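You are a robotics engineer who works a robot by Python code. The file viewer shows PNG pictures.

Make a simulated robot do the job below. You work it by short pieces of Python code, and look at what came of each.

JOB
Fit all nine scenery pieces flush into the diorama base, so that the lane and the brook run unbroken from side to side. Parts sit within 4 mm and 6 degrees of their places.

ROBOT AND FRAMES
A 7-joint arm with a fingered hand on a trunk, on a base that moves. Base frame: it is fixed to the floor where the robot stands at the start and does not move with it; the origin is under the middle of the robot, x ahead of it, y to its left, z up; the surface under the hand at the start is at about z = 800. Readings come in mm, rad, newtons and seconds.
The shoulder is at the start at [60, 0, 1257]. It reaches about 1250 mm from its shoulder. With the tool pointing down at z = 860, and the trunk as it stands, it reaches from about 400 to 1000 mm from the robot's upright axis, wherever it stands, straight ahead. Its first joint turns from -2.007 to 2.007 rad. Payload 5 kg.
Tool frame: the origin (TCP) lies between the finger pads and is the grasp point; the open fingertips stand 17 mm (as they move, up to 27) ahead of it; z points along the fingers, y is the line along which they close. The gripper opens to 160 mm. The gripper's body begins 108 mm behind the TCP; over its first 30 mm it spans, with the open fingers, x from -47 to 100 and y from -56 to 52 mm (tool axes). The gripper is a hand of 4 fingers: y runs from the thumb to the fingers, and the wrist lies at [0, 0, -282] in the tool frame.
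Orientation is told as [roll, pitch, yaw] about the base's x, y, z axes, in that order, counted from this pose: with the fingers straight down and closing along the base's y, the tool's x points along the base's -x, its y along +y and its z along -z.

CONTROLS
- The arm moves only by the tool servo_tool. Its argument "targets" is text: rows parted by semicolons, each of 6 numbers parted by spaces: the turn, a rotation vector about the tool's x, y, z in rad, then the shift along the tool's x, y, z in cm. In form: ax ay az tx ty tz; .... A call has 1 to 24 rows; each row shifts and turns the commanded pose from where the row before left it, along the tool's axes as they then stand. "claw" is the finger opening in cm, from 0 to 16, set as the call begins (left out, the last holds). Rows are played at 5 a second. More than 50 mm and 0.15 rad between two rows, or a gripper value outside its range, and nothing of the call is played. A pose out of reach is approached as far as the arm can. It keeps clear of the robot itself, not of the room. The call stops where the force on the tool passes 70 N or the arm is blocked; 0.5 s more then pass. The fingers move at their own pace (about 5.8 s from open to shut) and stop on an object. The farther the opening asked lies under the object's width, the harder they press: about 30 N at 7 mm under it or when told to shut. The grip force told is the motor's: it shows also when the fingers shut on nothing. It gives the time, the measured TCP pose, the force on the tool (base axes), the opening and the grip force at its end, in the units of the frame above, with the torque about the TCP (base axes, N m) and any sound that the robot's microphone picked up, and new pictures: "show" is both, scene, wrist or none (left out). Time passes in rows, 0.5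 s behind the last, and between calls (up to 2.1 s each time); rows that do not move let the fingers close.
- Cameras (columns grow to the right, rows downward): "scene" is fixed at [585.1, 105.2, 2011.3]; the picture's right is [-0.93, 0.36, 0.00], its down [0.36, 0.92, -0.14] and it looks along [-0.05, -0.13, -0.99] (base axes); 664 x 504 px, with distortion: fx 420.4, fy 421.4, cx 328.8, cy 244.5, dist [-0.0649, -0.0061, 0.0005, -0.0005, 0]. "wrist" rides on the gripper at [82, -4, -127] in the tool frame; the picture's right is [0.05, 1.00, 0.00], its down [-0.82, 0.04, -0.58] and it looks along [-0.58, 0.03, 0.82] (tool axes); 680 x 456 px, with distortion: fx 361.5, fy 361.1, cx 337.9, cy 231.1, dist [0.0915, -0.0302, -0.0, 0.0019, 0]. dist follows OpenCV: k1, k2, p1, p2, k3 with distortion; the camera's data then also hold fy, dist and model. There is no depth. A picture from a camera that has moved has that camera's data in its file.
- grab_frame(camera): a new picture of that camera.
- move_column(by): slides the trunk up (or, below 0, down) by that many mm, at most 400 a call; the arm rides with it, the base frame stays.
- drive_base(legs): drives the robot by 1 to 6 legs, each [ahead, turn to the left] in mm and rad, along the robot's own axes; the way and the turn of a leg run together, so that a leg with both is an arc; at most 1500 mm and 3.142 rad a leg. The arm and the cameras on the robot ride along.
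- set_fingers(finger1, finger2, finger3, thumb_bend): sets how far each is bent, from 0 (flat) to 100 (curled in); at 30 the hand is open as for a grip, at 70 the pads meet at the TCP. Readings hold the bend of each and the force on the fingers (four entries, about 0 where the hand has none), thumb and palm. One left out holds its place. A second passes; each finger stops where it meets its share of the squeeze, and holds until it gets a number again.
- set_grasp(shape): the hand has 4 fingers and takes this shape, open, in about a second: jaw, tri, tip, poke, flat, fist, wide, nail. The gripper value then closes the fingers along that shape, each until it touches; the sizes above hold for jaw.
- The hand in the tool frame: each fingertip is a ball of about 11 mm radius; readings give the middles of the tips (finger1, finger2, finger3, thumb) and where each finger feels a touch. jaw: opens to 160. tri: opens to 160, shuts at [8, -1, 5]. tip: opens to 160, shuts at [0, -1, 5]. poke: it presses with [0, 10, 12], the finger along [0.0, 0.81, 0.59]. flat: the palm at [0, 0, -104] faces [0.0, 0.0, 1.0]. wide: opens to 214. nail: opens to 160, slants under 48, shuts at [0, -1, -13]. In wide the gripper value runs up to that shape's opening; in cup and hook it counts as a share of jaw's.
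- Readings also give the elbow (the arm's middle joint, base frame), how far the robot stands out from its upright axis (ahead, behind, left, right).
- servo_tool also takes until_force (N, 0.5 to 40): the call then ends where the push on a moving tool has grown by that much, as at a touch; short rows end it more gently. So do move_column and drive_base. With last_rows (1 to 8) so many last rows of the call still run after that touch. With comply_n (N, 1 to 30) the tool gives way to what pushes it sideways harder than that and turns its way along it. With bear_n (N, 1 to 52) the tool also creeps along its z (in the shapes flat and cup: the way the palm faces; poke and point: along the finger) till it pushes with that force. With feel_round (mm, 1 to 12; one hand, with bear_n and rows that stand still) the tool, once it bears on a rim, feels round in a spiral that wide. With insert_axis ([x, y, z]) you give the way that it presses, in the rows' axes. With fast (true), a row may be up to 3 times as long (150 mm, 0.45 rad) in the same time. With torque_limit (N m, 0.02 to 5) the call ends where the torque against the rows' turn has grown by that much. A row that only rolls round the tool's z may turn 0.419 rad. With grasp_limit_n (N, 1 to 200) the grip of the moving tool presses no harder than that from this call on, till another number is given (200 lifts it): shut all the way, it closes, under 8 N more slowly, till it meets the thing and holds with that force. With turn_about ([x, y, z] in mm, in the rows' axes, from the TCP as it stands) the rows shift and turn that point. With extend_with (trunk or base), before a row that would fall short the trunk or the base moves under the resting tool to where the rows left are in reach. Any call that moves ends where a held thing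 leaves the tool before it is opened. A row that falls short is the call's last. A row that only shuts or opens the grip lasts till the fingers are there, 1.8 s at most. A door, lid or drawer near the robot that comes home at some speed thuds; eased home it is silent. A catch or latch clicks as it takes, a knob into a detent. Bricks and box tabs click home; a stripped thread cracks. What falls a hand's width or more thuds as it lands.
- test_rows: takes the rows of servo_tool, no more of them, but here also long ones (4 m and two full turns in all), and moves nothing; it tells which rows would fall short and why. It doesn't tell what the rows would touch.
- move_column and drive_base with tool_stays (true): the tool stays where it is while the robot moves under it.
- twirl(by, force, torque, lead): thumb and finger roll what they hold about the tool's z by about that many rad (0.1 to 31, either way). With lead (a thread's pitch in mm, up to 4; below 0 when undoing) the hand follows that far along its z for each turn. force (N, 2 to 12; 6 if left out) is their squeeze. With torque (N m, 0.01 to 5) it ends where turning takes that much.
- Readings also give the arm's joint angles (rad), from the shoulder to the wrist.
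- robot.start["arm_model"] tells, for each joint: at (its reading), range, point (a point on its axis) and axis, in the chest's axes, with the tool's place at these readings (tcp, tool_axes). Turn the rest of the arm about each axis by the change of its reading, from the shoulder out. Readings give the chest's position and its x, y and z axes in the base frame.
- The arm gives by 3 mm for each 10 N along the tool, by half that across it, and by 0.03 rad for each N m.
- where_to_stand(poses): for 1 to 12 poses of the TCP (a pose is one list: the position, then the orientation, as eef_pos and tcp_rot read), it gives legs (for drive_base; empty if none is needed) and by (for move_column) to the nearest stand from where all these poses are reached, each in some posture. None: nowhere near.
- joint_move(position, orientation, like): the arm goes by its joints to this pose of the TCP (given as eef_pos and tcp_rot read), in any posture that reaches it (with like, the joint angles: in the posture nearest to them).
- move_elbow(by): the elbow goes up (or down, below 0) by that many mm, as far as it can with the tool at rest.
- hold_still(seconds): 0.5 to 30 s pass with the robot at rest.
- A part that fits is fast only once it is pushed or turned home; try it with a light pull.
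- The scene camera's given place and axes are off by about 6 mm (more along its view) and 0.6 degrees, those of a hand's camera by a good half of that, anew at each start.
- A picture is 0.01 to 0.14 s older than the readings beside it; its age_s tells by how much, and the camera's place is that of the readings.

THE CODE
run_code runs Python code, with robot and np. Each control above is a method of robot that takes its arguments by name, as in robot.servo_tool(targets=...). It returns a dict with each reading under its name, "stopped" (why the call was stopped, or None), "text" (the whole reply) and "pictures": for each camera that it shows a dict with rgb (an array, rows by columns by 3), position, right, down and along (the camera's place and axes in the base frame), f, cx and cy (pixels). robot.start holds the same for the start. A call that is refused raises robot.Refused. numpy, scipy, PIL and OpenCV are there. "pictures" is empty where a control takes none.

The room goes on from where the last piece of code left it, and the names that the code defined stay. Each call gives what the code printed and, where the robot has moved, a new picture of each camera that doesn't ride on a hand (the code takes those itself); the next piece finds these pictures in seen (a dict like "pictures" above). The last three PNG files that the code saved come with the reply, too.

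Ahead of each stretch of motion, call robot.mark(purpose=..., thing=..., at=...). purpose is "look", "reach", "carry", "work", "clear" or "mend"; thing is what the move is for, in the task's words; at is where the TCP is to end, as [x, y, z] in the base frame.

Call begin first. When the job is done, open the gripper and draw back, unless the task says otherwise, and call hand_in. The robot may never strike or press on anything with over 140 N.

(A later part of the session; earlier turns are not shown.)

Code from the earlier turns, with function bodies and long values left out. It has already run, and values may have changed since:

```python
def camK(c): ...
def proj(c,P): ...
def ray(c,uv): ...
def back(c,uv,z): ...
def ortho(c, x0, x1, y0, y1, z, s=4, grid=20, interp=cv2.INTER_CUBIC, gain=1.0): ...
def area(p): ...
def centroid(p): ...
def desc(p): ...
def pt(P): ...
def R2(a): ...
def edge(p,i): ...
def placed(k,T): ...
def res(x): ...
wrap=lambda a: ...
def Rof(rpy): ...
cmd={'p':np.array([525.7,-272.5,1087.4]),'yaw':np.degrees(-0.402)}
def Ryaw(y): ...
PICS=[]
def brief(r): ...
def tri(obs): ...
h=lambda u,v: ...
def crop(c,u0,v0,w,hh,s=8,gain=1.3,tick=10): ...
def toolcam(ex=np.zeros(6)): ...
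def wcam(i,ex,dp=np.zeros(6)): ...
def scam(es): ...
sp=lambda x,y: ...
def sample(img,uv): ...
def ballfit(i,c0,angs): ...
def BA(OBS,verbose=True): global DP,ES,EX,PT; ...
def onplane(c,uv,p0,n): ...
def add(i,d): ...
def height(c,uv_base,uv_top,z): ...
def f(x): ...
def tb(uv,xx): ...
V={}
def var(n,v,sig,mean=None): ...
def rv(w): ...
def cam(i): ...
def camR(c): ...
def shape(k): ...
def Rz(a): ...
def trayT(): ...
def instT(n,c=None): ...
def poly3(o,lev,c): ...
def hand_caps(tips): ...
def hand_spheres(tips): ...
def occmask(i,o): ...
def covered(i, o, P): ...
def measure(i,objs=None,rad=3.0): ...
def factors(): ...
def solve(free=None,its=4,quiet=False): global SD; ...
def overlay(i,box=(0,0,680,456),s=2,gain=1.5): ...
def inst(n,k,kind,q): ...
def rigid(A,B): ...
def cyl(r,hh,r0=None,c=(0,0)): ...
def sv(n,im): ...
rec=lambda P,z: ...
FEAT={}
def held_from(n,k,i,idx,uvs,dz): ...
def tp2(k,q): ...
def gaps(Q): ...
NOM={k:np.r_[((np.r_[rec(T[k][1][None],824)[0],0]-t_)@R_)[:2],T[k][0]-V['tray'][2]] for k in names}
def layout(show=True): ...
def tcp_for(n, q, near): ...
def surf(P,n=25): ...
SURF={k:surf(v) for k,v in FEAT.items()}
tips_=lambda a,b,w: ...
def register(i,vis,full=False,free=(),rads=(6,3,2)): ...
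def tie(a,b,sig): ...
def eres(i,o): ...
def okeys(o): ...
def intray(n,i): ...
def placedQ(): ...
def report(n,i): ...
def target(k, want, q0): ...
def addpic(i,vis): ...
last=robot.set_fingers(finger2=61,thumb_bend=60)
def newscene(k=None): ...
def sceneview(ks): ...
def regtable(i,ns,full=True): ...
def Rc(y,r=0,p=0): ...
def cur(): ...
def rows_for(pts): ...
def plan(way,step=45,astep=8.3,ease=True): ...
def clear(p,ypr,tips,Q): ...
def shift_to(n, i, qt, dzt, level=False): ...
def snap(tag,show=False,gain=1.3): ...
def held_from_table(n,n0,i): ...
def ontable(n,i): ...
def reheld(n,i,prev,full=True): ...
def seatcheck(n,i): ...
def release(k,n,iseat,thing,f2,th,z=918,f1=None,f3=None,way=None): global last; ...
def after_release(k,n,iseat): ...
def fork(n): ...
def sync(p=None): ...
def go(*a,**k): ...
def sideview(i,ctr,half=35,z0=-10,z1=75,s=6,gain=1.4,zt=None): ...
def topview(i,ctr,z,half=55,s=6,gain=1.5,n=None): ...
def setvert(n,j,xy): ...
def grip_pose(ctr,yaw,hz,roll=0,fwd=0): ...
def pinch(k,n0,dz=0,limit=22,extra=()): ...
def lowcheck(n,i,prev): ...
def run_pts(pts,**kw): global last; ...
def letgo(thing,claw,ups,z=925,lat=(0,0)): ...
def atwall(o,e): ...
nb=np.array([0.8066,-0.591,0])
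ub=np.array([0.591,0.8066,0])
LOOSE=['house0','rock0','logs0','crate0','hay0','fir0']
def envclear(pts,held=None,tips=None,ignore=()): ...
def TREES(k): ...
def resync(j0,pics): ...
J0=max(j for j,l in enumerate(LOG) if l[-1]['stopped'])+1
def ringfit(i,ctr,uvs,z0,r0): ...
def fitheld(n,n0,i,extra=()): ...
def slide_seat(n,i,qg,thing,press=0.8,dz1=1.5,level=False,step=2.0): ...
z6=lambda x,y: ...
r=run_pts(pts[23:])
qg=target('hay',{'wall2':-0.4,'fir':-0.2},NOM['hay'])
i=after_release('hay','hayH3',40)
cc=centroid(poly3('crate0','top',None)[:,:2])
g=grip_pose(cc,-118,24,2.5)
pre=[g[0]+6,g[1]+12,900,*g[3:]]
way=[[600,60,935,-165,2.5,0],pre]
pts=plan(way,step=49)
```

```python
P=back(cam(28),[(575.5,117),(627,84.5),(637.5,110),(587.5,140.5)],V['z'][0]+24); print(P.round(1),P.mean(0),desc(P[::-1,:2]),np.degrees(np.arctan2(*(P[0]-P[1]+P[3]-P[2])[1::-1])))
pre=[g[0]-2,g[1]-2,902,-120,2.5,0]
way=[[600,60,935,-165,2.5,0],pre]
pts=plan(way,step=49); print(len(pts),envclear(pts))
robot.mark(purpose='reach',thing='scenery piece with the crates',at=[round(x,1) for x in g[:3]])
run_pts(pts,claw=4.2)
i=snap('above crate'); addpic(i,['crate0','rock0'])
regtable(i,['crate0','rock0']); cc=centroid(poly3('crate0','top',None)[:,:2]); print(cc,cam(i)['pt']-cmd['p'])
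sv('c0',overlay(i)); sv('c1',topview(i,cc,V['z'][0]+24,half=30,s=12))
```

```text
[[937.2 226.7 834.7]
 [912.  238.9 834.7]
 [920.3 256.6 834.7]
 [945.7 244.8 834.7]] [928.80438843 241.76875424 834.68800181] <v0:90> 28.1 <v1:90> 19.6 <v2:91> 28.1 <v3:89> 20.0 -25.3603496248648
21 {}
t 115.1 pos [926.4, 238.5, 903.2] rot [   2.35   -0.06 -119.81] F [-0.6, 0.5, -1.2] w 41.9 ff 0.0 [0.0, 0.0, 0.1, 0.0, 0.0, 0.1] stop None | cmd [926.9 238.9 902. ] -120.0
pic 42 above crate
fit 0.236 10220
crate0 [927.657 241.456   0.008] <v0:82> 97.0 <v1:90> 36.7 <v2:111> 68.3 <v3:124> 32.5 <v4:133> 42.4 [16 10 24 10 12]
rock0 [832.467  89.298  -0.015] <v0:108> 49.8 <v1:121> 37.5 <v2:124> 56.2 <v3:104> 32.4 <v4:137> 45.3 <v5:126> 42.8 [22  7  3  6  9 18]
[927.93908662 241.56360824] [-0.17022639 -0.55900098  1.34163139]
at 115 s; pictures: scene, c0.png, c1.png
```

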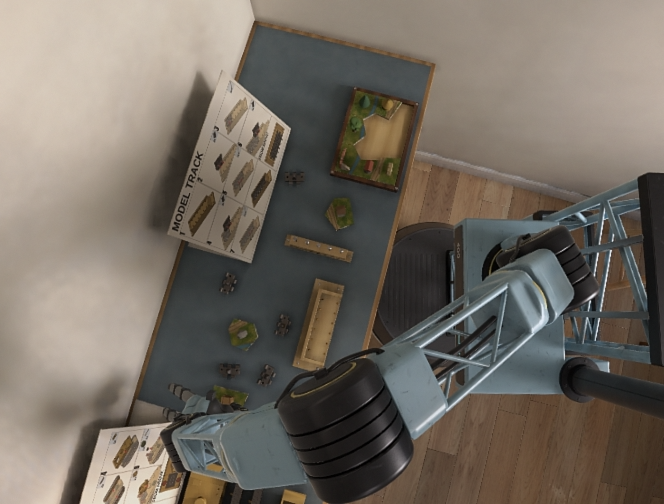

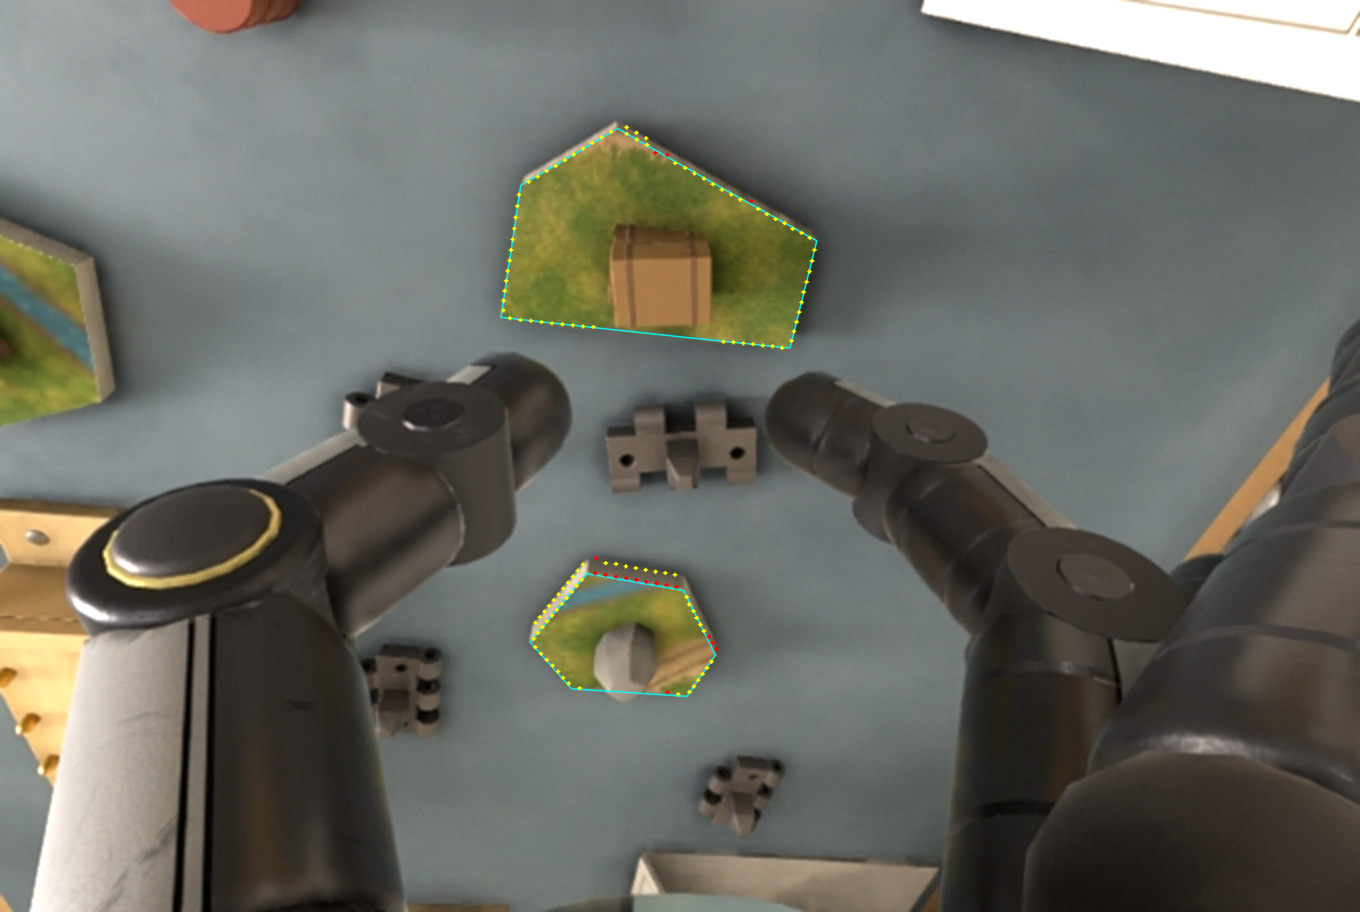

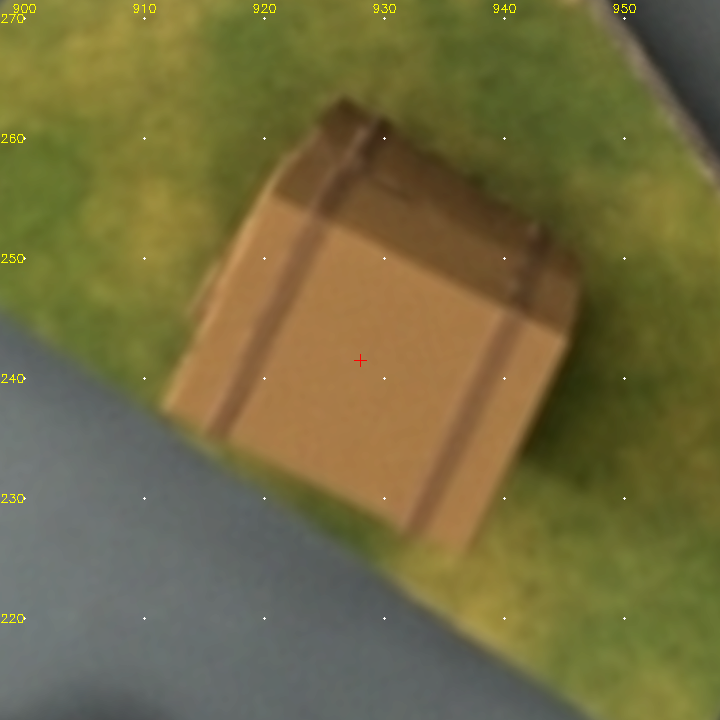

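```python
resync(J0,range(21,43))
sg=back(cam(42),[h(922,13)],806)[0]; print('sign corner u,n',sg@ub,sg@nb)
g=grip_pose((928.6,241.1),-116,24,2.5)
pts=plan([[g[0],g[1],875,*g[3:]],g],step=20,ease='soft'); e=envclear(pts); print(e,cam(42)['pt']-cmd['p'])
assert e.get('sign2',99)+(sg@ub-819)>3
run_pts(pts)
i=snap('at crate'); regtable(i,['crate0','rock0']); print(cam(i)['pt'],g); sv('c0',overlay(i))
```

```text
G [-0.1   0.32 -0.19] [ 0.01  0.   -0.04] rms 0.82
sign corner u,n 816.5277187690232 666.0196099542317
{'sign2': 13, 'crate0': 4} [-0.52163306 -0.40894127  1.36565647]
t 117.2 pos [928.4, 242.2, 835.1] rot [   2.46   -0.17 -116.08] F [-0.8, 0.0, -0.8] w 41.9 ff 0.0 [0.1, 0.0, 0.0, 0.0, 0.0, 0.0] stop None | cmd [929.2 240.8 834.2] -116.0
pic 43 at crate
fit 0.236 10393
crate0 [927.866 241.443   0.008] <v0:82> 97.1 <v1:90> 36.7 <v2:111> 68.6 <v3:124> 32.3 <v4:134> 42.5 [ 2  1 54 24  7]
rock0 [832.727  89.259  -0.015] <v0:108> 50.0 <v1:121> 37.5 <v2:124> 56.2 <v3:105> 32.1 <v4:137> 45.8 <v5:126> 42.5 [24  8  2  7 22 22]
[928.37860282 241.32560959 835.54017995] [np.float64(929.2128904133334), np.float64(240.80107337219772), np.float64(834.2452869810675), -116, 2.5, 0]
at 117 s; pictures: scene, c0.png
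```

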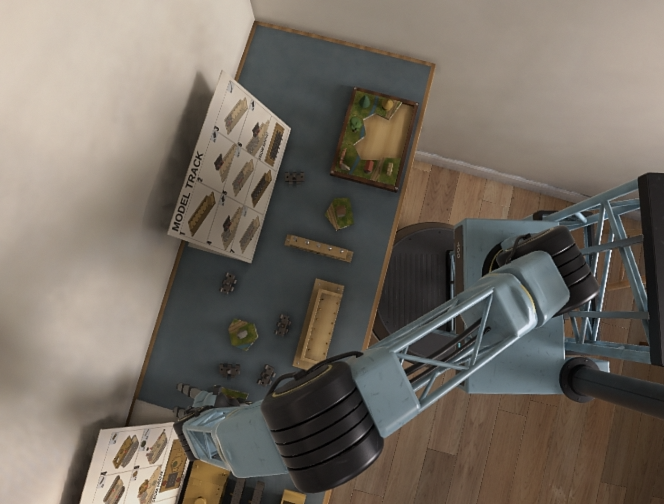

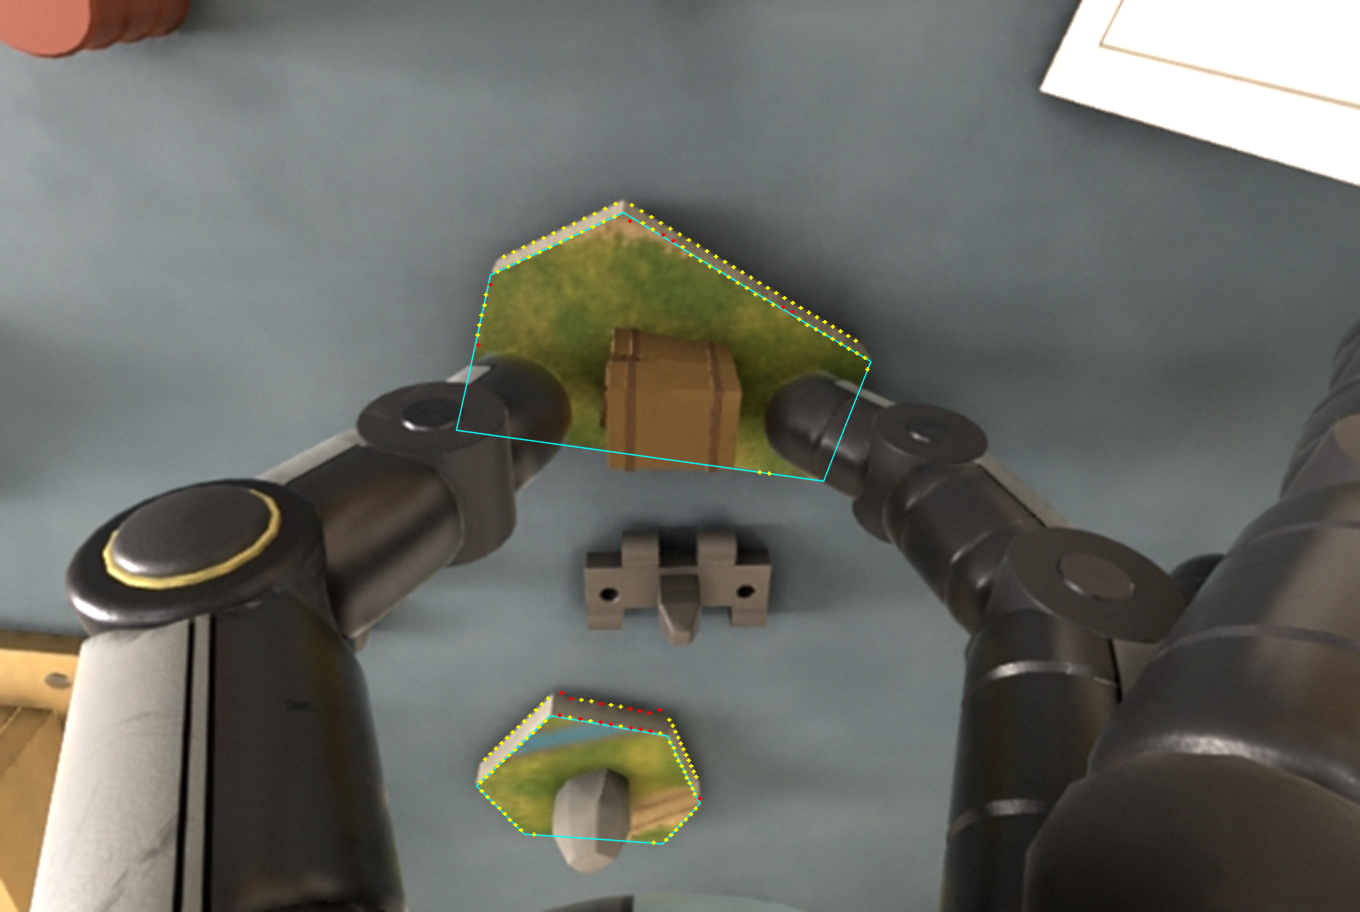

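```python
i=pinch('crate','crate0',-1.0,limit=22,extra=['rock0'])
LOOSE.remove('crate0')
qg=target('crate',{'wall2':-0.3,'wall1':0.0},NOM['crate']); Q=placedQ(); Q['crate']=qg; print({k:v.round(2) for k,v in gaps(Q).items() if 'crate' in k})
tg=shift_to('crateH',i,qg+[-3.6,-17,0],20,level=True); tg[3]=-210+wrap(tg[3]+210); print(np.round(tg,1))
way=[[cmd['p'][0]-3,cmd['p'][1]-3,905,-116,2.5,0],[600,30,935,-155,*tg[4:]],[tg[0],tg[1],930,*tg[3:]],tg]
pts=plan(way,step=49.5); print(len(pts),envclear(pts,'crateH',tips_(95,95,30)),envclear(pts,'crateH'))
```

```text
t 119.3 pos [928.5, 242.2, 835.5] rot [   2.46   -0.17 -116.08] F [0.2, 0.2, 0.2] w 24.0 ff 22.4 [0.0, 19.9, 0.1, 0.0, 19.8, 0.1] stop None | cmd [929.2 240.8 833.2] -116.0
[23.0, 65.0, 21.0, 64.0] [None, [0.0, 14.2, 5.7], None, [-0.5, -14.7, 3.8]] [0.03, -0.29, -0.19]
pic 44 crate gripped
dp [ 0.03 -0.8  -1.05] [-0.01  0.02 -0.01] {'crateH': (91, 0.09), 'rock0': (85, 0.17)}
[  0.135  -1.632 -23.92    2.034  -0.043   0.003] [  0.514  -2.278 -23.887   2.039  -0.034   0.011] [0.177 0.104 0.586 0.005 0.01  0.013]
corner heights [-0.65  0.12  0.45  0.17 -0.21]
fit 0.237 10580
[  0.449  -2.247 -23.609   2.037  -0.039   0.01 ] [-0.01  0.28  0.55  0.53  0.32]
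target [155.21 211.34] 125.11 res [-0.14  0.14  0.05 -0.05]
{('crate', 'hay'): array([2.21, 1.99]), ('crate', 'wall1'): array([ 0.05, -0.05]), ('crate', 'wall2'): array([-0.44, -0.16])}
[ 186.5 -320.5  866.6 -207.9    2.3   -0.4]
22 {'sign2': 18, 'jig': 24, 'tray': 7, 'hayP': 17} {'sign2': 17, 'jig': 24, 'tray': 7, 'hayP': 17}
at 119 s; pictures: scene, c0.png
```

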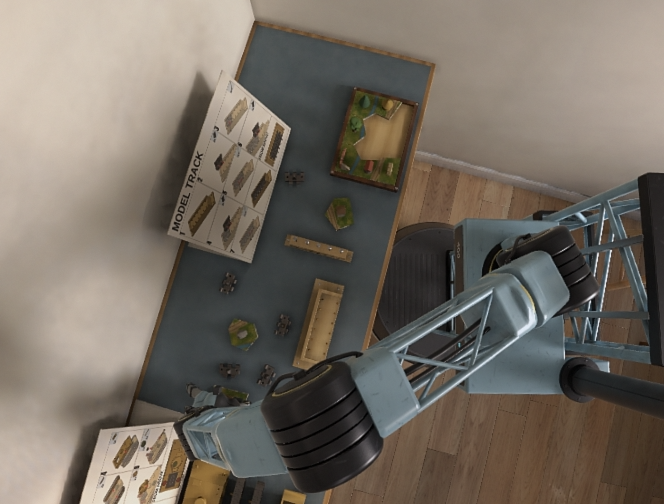

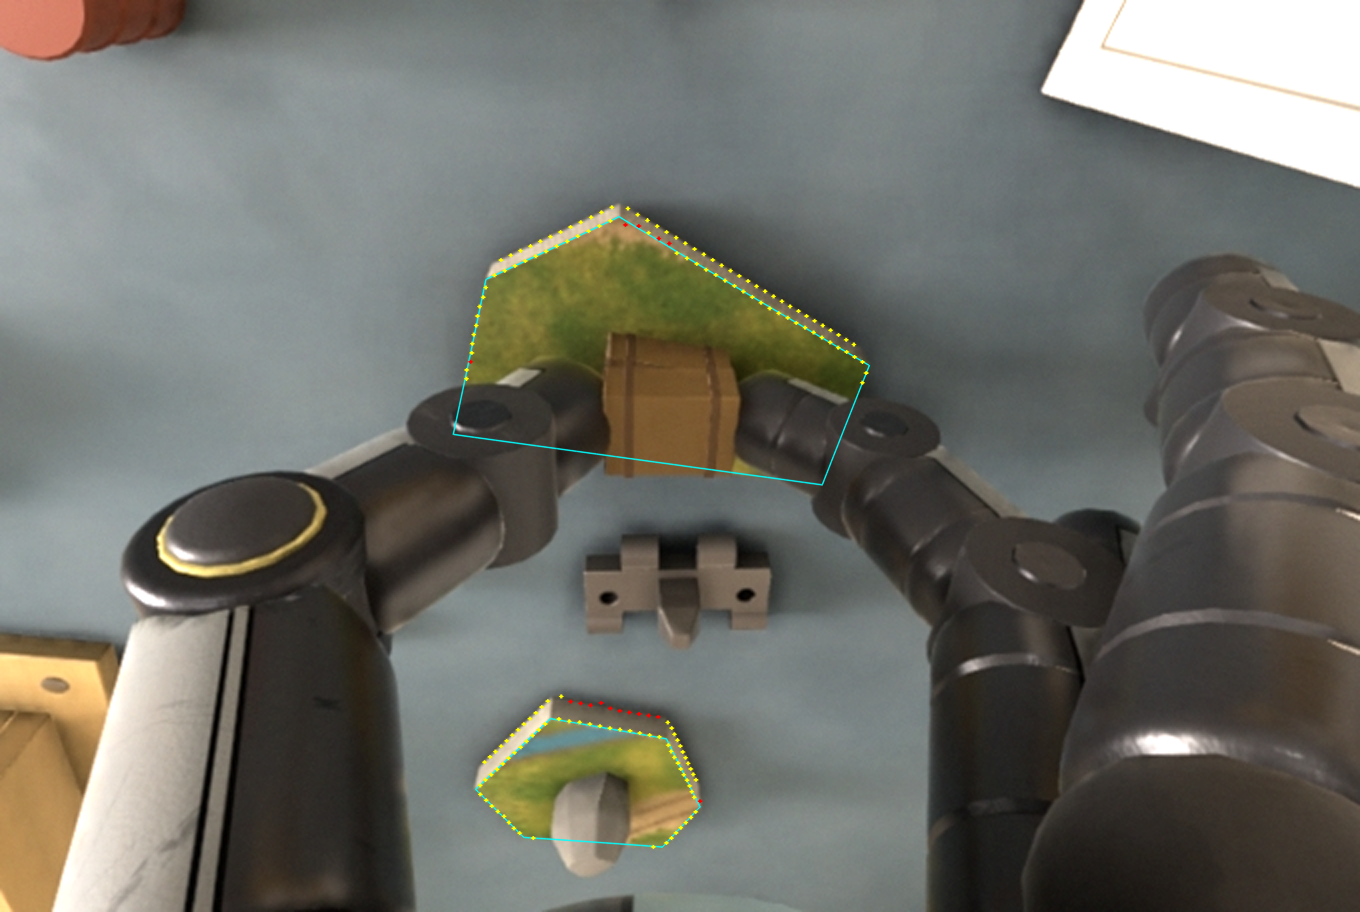

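```python
tg=shift_to('crateH',44,qg+[-3.2,-11,0],18,level=True); tg[3]=-210+wrap(tg[3]+210)
way=[[cmd['p'][0]-3,cmd['p'][1]-3,915,-116,2.5,0],[600,30,938,-155,*tg[4:]],[tg[0],tg[1],925,*tg[3:]],tg]
pts=plan(way,step=47); print(len(pts),envclear(pts,'crateH',tips_(95,95,30)),robot.test_rows(targets=rows_for(pts))['text'][:40])
robot.mark(purpose='carry',thing='scenery piece with the crates',at=[round(x,1) for x in shift_to('crateH',44,qg,0,True)[:3]])
run_pts(pts)
i=snap('crate over slot'); reheld('crateH2',i,'crateH'); sv('c0',overlay(i))
```

```text
24 {'sign2': 18, 'tray': 5, 'hayP': 15} every row is in reach
fingertips at the 
t 124.6 pos [181.3, -324.3, 863.5] rot [  2.01  -0.17 152.06] F [-0.9, 0.6, -0.6] w 24.0 ff 22.4 [0.1, 19.9, 0.0, 0.0, 19.8, 0.0] stop None | cmd [ 182.7 -325.1  864.6] -207.85
pic 45 crate over slot
fit 0.238 10906
fit 0.238 10903
dp [-0.13 -0.32 -0.04] [0.03 0.02 0.05] {'crateH2': (90, 0.08), 'rin': (47, 0.33), 'rout': (62, 0.33), 'gateP': (53, 0.34), 'hayP': (65, 0.07)}
slip [ 0.005  0.094  0.007 -0.001 -0.002 -0.002]
crate at [152.49 200.98] 125.04 dz 15.66 tilt [0.18 0.44] {'hay': [3.23, 3.01], 'wall1': [2.76, 2.57], 'wall2': [9.93, 10.15]}
at 125 s; pictures: scene, c0.png
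```

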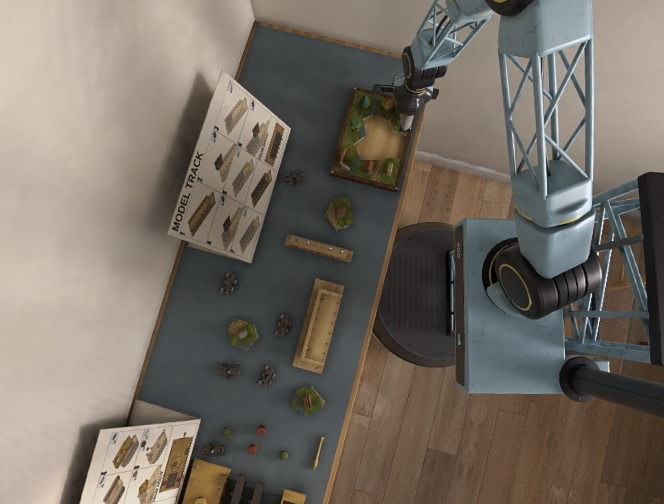

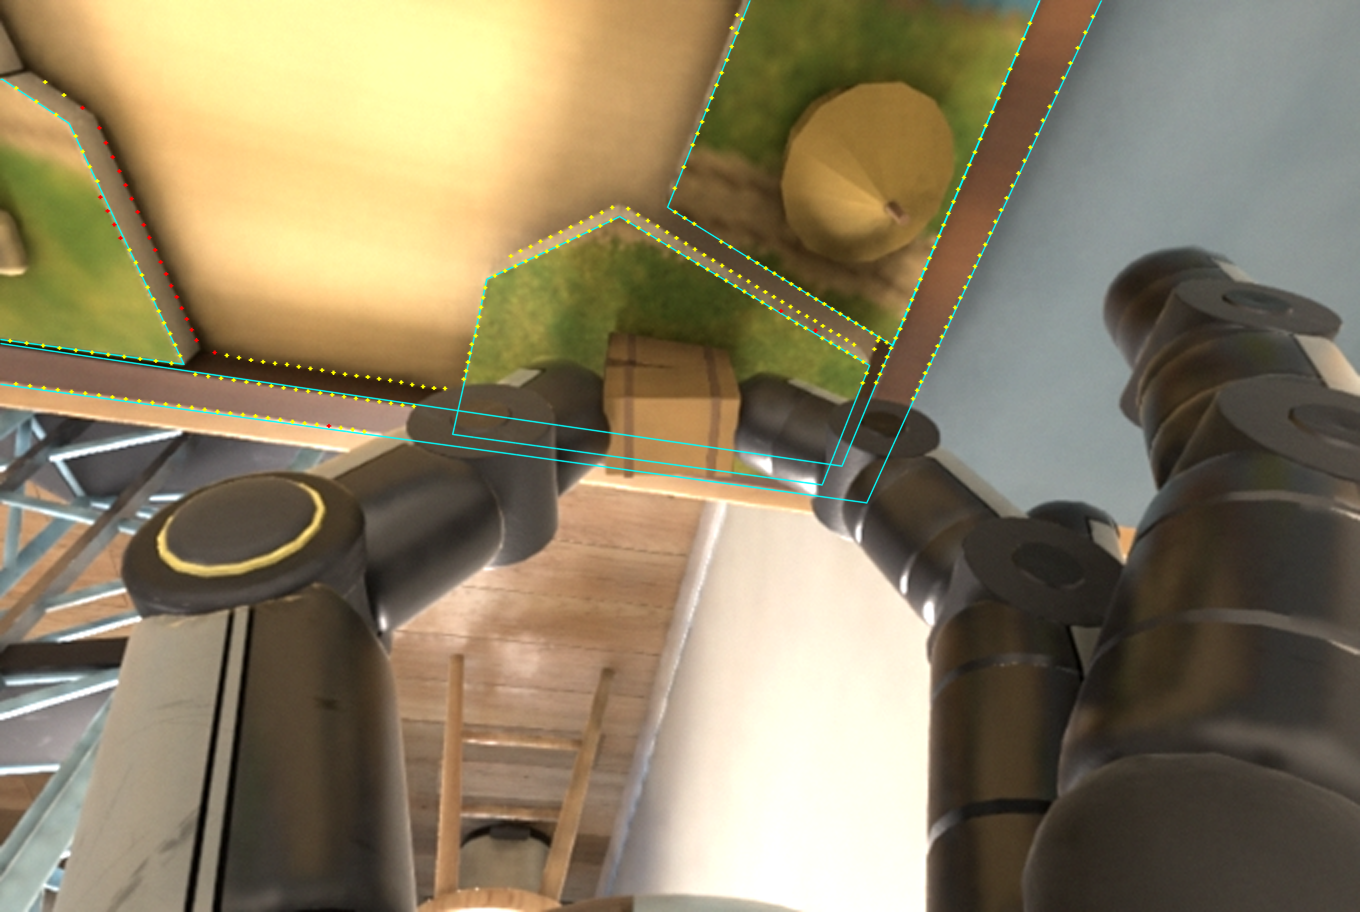

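```python
def lower_slide_seat(n,i,qg,thing,press=0.6,dz1=2.0):
    q,dz,_=intray(n,i); q=q.copy(); q[2]=qg[2]
    t0=np.array(shift_to(n,i,q,3.0)); t1=np.array(shift_to(n,i,qg,dz1)); t2=np.array(shift_to(n,i,qg,-press))
    robot.mark(purpose='carry',thing=thing,at=[round(x,1) for x in t2[:3]])
    run_pts(np.vstack([plan([t0,t1],step=3.5),[t1+(t2-t1)*f for f in (0.15,0.55,1,1,1)]]))
    R,_=trayT(); print('force in tray axes',(np.array(last.get('mean force',last['force']))@R).round(1),(np.array(last['ft_torque'])@R).round(2))
    j=snap(n+' seated',show=True); seatcheck(n,j); return j
qg=target('crate',{'wall2':-0.4,'wall1':-0.2},NOM['crate'])
j=lower_slide_seat('crateH2',45,qg,'scenery piece with the crates')
```

```text
target [155.36 211.42] 125.1 res [-0.13  0.13  0.05 -0.05]
t 127.3 pos [174.5, -331.9, 847.0] rot [  2.12  -0.23 152.12] F [0.8, 0.1, 0.0] w 24.0 ff 21.9 [0.1, 19.8, 0.0, 0.0, 20.0, 0.0] stop None | cmd [ 174.2 -331.8  848.3] -207.79
force in tray axes [ 0.1 -0.2  0.1] [ 0.07 -0.03 -0.03]
pic 46 crateH2 seated
dp [-0.38  0.42  1.  ] [0.01 0.01 0.01] {'rin': (46, 0.29), 'rout': (64, 0.21), 'gateP': (33, 0.77), 'hayP': (40, 0.2)}
crate at [154.13 210.74] 125.05 dz 0.19 tilt [0.16 0.31] {'hay': [1.33, 1.12], 'wall1': [1.12, 0.94], 'wall2': [0.17, 0.4]}
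at 127 s; pictures: scene, w46.png
```

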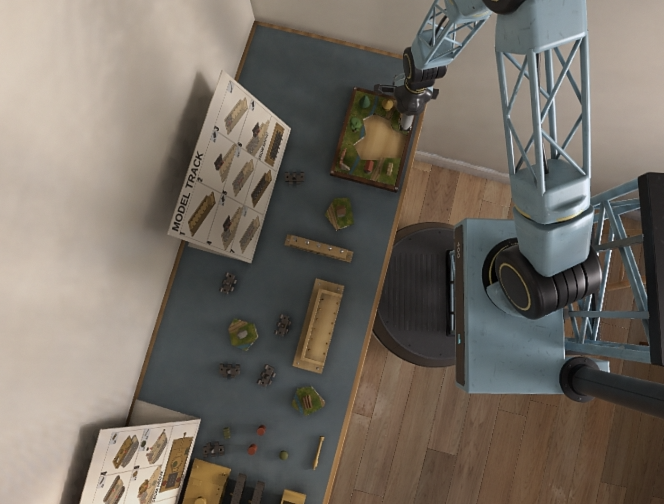

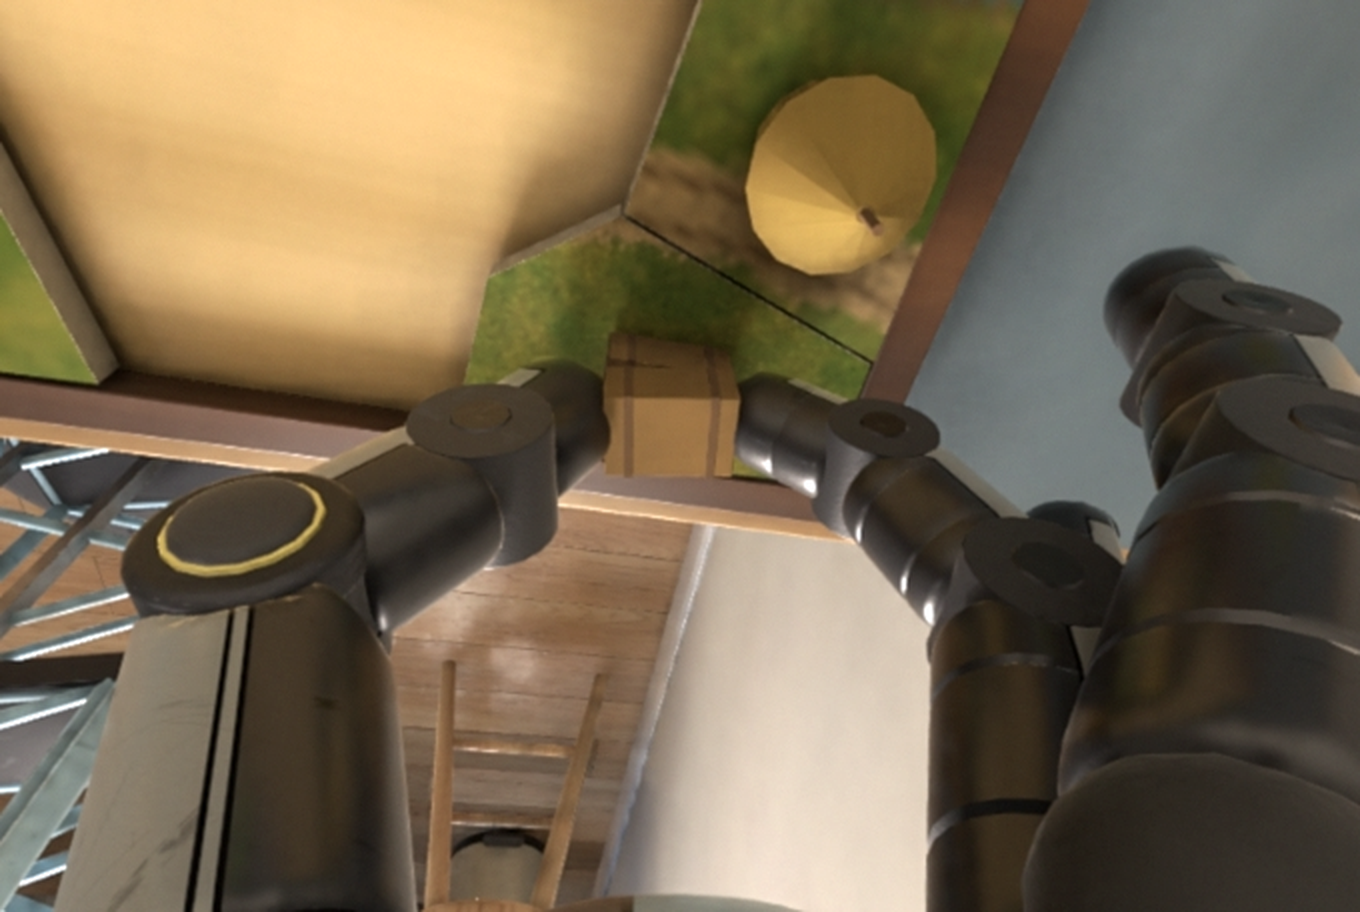

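```python
j=slide_seat('crateH2',46,qg+[0.2,0.1,0],'scenery piece with the crates',press=0.7,dz1=0.4)
```

```text
t 128.6 pos [173.3, -330.4, 847.9] rot [  2.12  -0.23 152.12] F [0.4, 1.4, 1.9] w 24.1 ff 22.2 [0.0, 19.8, 0.1, 0.0, 20.8, 0.1] stop None | cmd [ 172.6 -331.5  847.4] -207.75
force in tray axes [-0.1 -1.   2.6] [ 0.05 -0.01 -0.04]
pic 47 crateH2 seated
dp [-0.73 -0.54 -0.34] [-0.    0.02  0.01] {'rin': (46, 0.35), 'rout': (62, 0.23), 'gateP': (33, 0.89), 'hayP': (39, 0.24)}
crate at [155.7  211.23] 125.05 dz -0.24 tilt [0.16 0.29] {'hay': [2.62, 2.41], 'wall1': [-0.45, -0.62], 'wall2': [-0.32, -0.09]}
at 129 s; pictures: scene, w47.png
```

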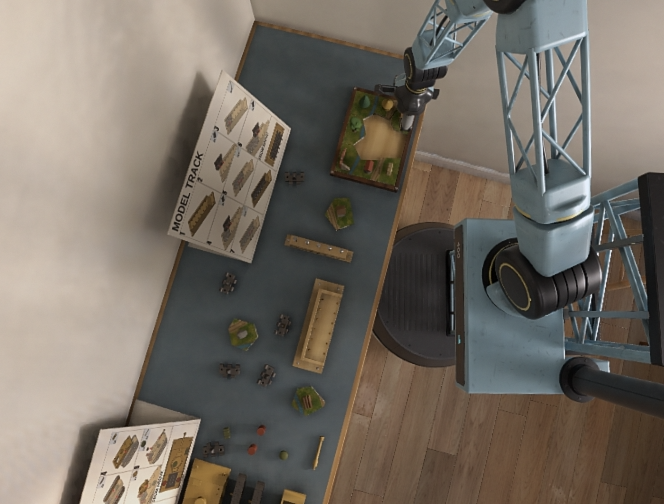

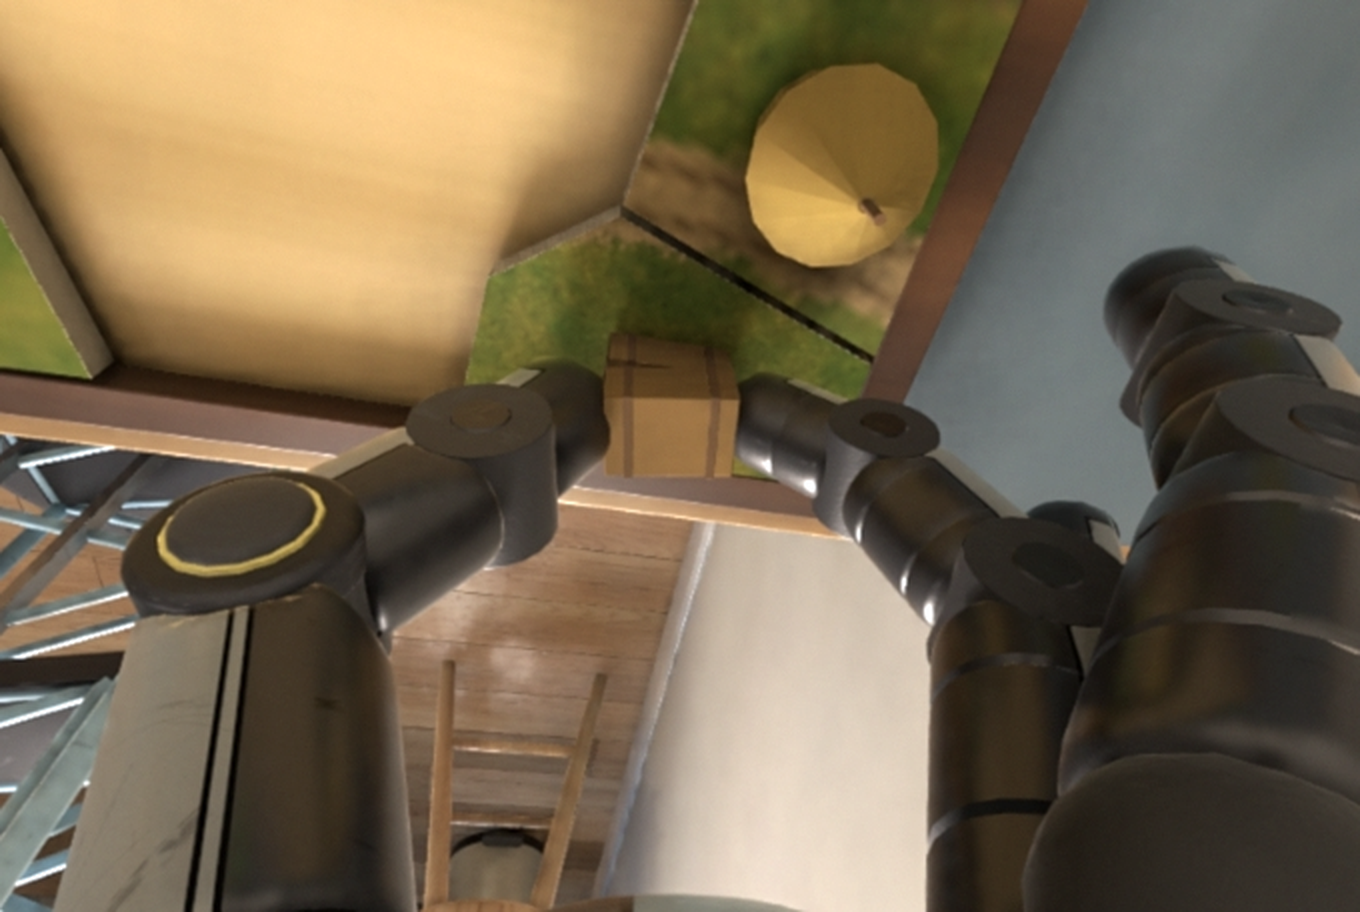

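```python
letgo('scenery piece with the crates',4.0,[0.3,0.5,0.8,1.5,3],z=925)
i=after_release('crate','crateH2',47)
pt_=lambda k:V[('pt',k)]
hd=pt_('hridge')-pt_('hridge2'); e1=pt_('heave1')-pt_('heave2'); e2=pt_('heave2')-pt_('heave3'); print([np.degrees(np.arctan2(v[1],v[0])).round(1) for v in (hd,e1,e2)],(pt_('hridge')+pt_('hridge2'))/2)
ho=centroid(poly3('house0','top',None)[:,:2]); print(ho)
ha=np.radians(-10.6)-V[('pose','house0')][2]
SURF['house']=np.vstack([surf(np.array([[a,b,z] for a in(-10.5,10.5) for b in(-10.5,10.5) for z in(0,37)],float)),surf(np.array([[a,b,z] for a in(-13,13) for b,z in((-12.5,37),(12.5,37),(0,47))],float))])@Rz(ha).T
FEAT['house']=np.array([[a,b,z] for a in(-13,13) for b,z in((-12.5,37),(12.5,37),(0,47),(-11,0),(11,0))],float)@Rz(ha).T
g=grip_pose(ho,-280.6,24,2.5); pre=[g[0]-2,g[1]-10,900,*g[3:]]
way=[[420,-165,928,-272,2.5,0],pre]
pts=plan(way,step=40); print(len(pts),envclear(pts),envclear(plan(way+[[*g[:2],880],g]),tips=tips_(124,124,40)),robot.test_rows(targets=rows_for(pts))['text'][:50])
```

```text
t 132.1 pos [172.4, -331.4, 924.7] rot [  2.12  -0.11 152.12] F [0.5, 0.3, 0.0] w 41.6 ff 0.0 [0.0, 0.1, 0.0, 0.0, 0.0, 0.0] stop None | cmd [ 172.6 -331.5  925. ] -207.75
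pic 48 crate placed
fit 0.239 11516
fit 0.239 11514
dp [-0.09  0.32 -0.12] [ 0.01  0.02 -0.  ] {'rin': (45, 0.4), 'rout': (92, 0.26), 'gateP': (49, 0.38), 'hayP': (22, 0.12), 'crateP': (40, 0.15)}
crate at [155.78 211.26] 124.83 dz -0.0 tilt [0. 0.] {'hay': [2.83, 2.37], 'wall1': [-0.43, -0.95], 'wall2': [-0.29, -0.17]}
[np.float64(-11.4), np.float64(80.2), np.float64(-10.5)] [ 452.80976328 -130.23608853  858.31038221]
[ 452.82189105 -130.4289758 ]
10 {} {'tray': 22, 'house0': 6} every row is in reach
fingertips at the last pose,
at 132 s; pictures: scene, c0.png
```

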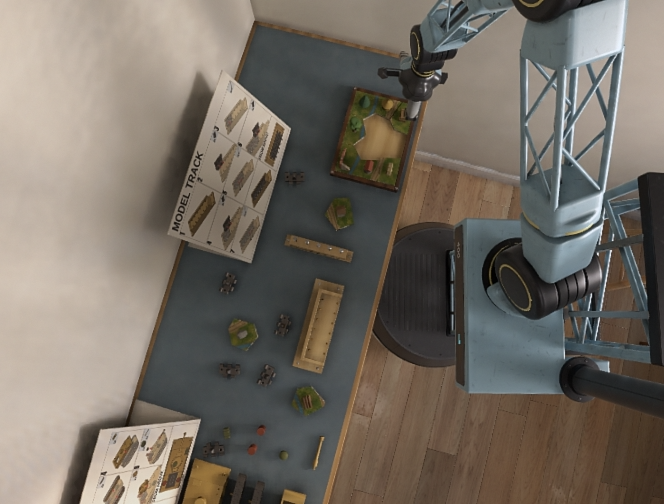

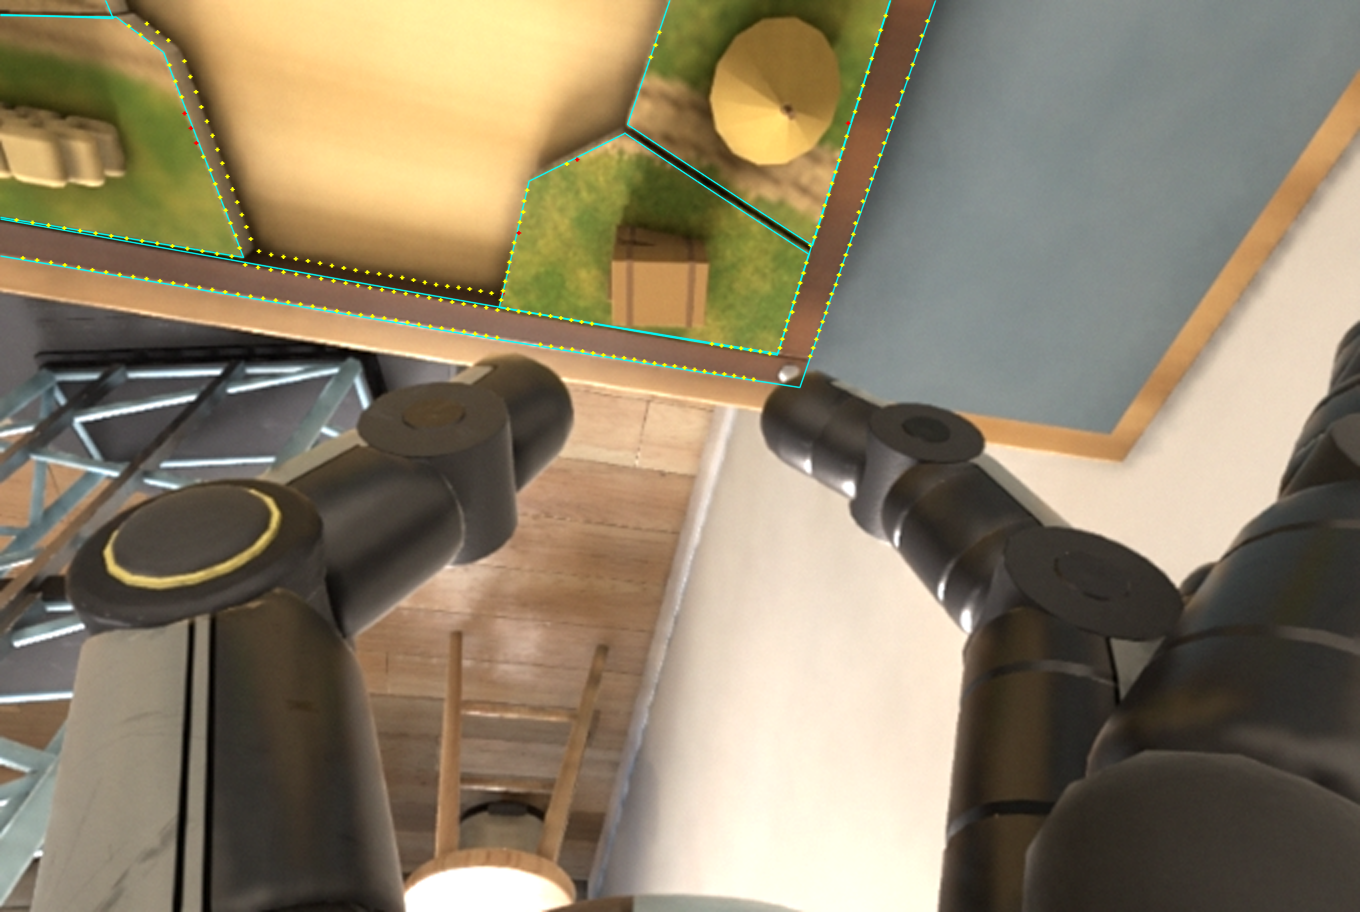

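```python
robot.mark(purpose='reach',thing='scenery piece with the house',at=[round(x,1) for x in g[:3]])
run_pts(pts); print(last['joint angles'])
i=snap('above house'); addpic(i,['house0','rin','rout']); sv('c1',overlay(i))
regtable(i,['house0']); ho=centroid(poly3('house0','top',None)[:,:2]); print(ho,cam(i)['pt']-cmd['p'])
sv('c0',overlay(i,(240,70,180,150),6))
```

```text
t 134.7 pos [449.9, -139.5, 899.8] rot [ 2.46 -0.23 79.35] F [-0.1, -0.8, -0.6] w 41.6 ff 0.0 [0.1, 0.0, 0.0, 0.0, 0.0, 0.1] stop None | cmd [ 450.2 -140.3  900. ] -280.6
[0.209, 0.661, -0.323, 2.384, 0.838, 0.232, 1.628]
pic 49 above house
fit 0.239 11593
house0 [ 452.733 -130.367   -0.012] <v0:101> 76.8 <v1:98> 42.9 <v2:122> 56.8 <v3:112> 56.6 <v4:106> 53.8 [22 26 10  6 15]
[ 452.88755003 -130.46052884] [-0.37647434  0.52411224  0.21624809]
at 135 s; pictures: scene, c1.png, c0.png
```

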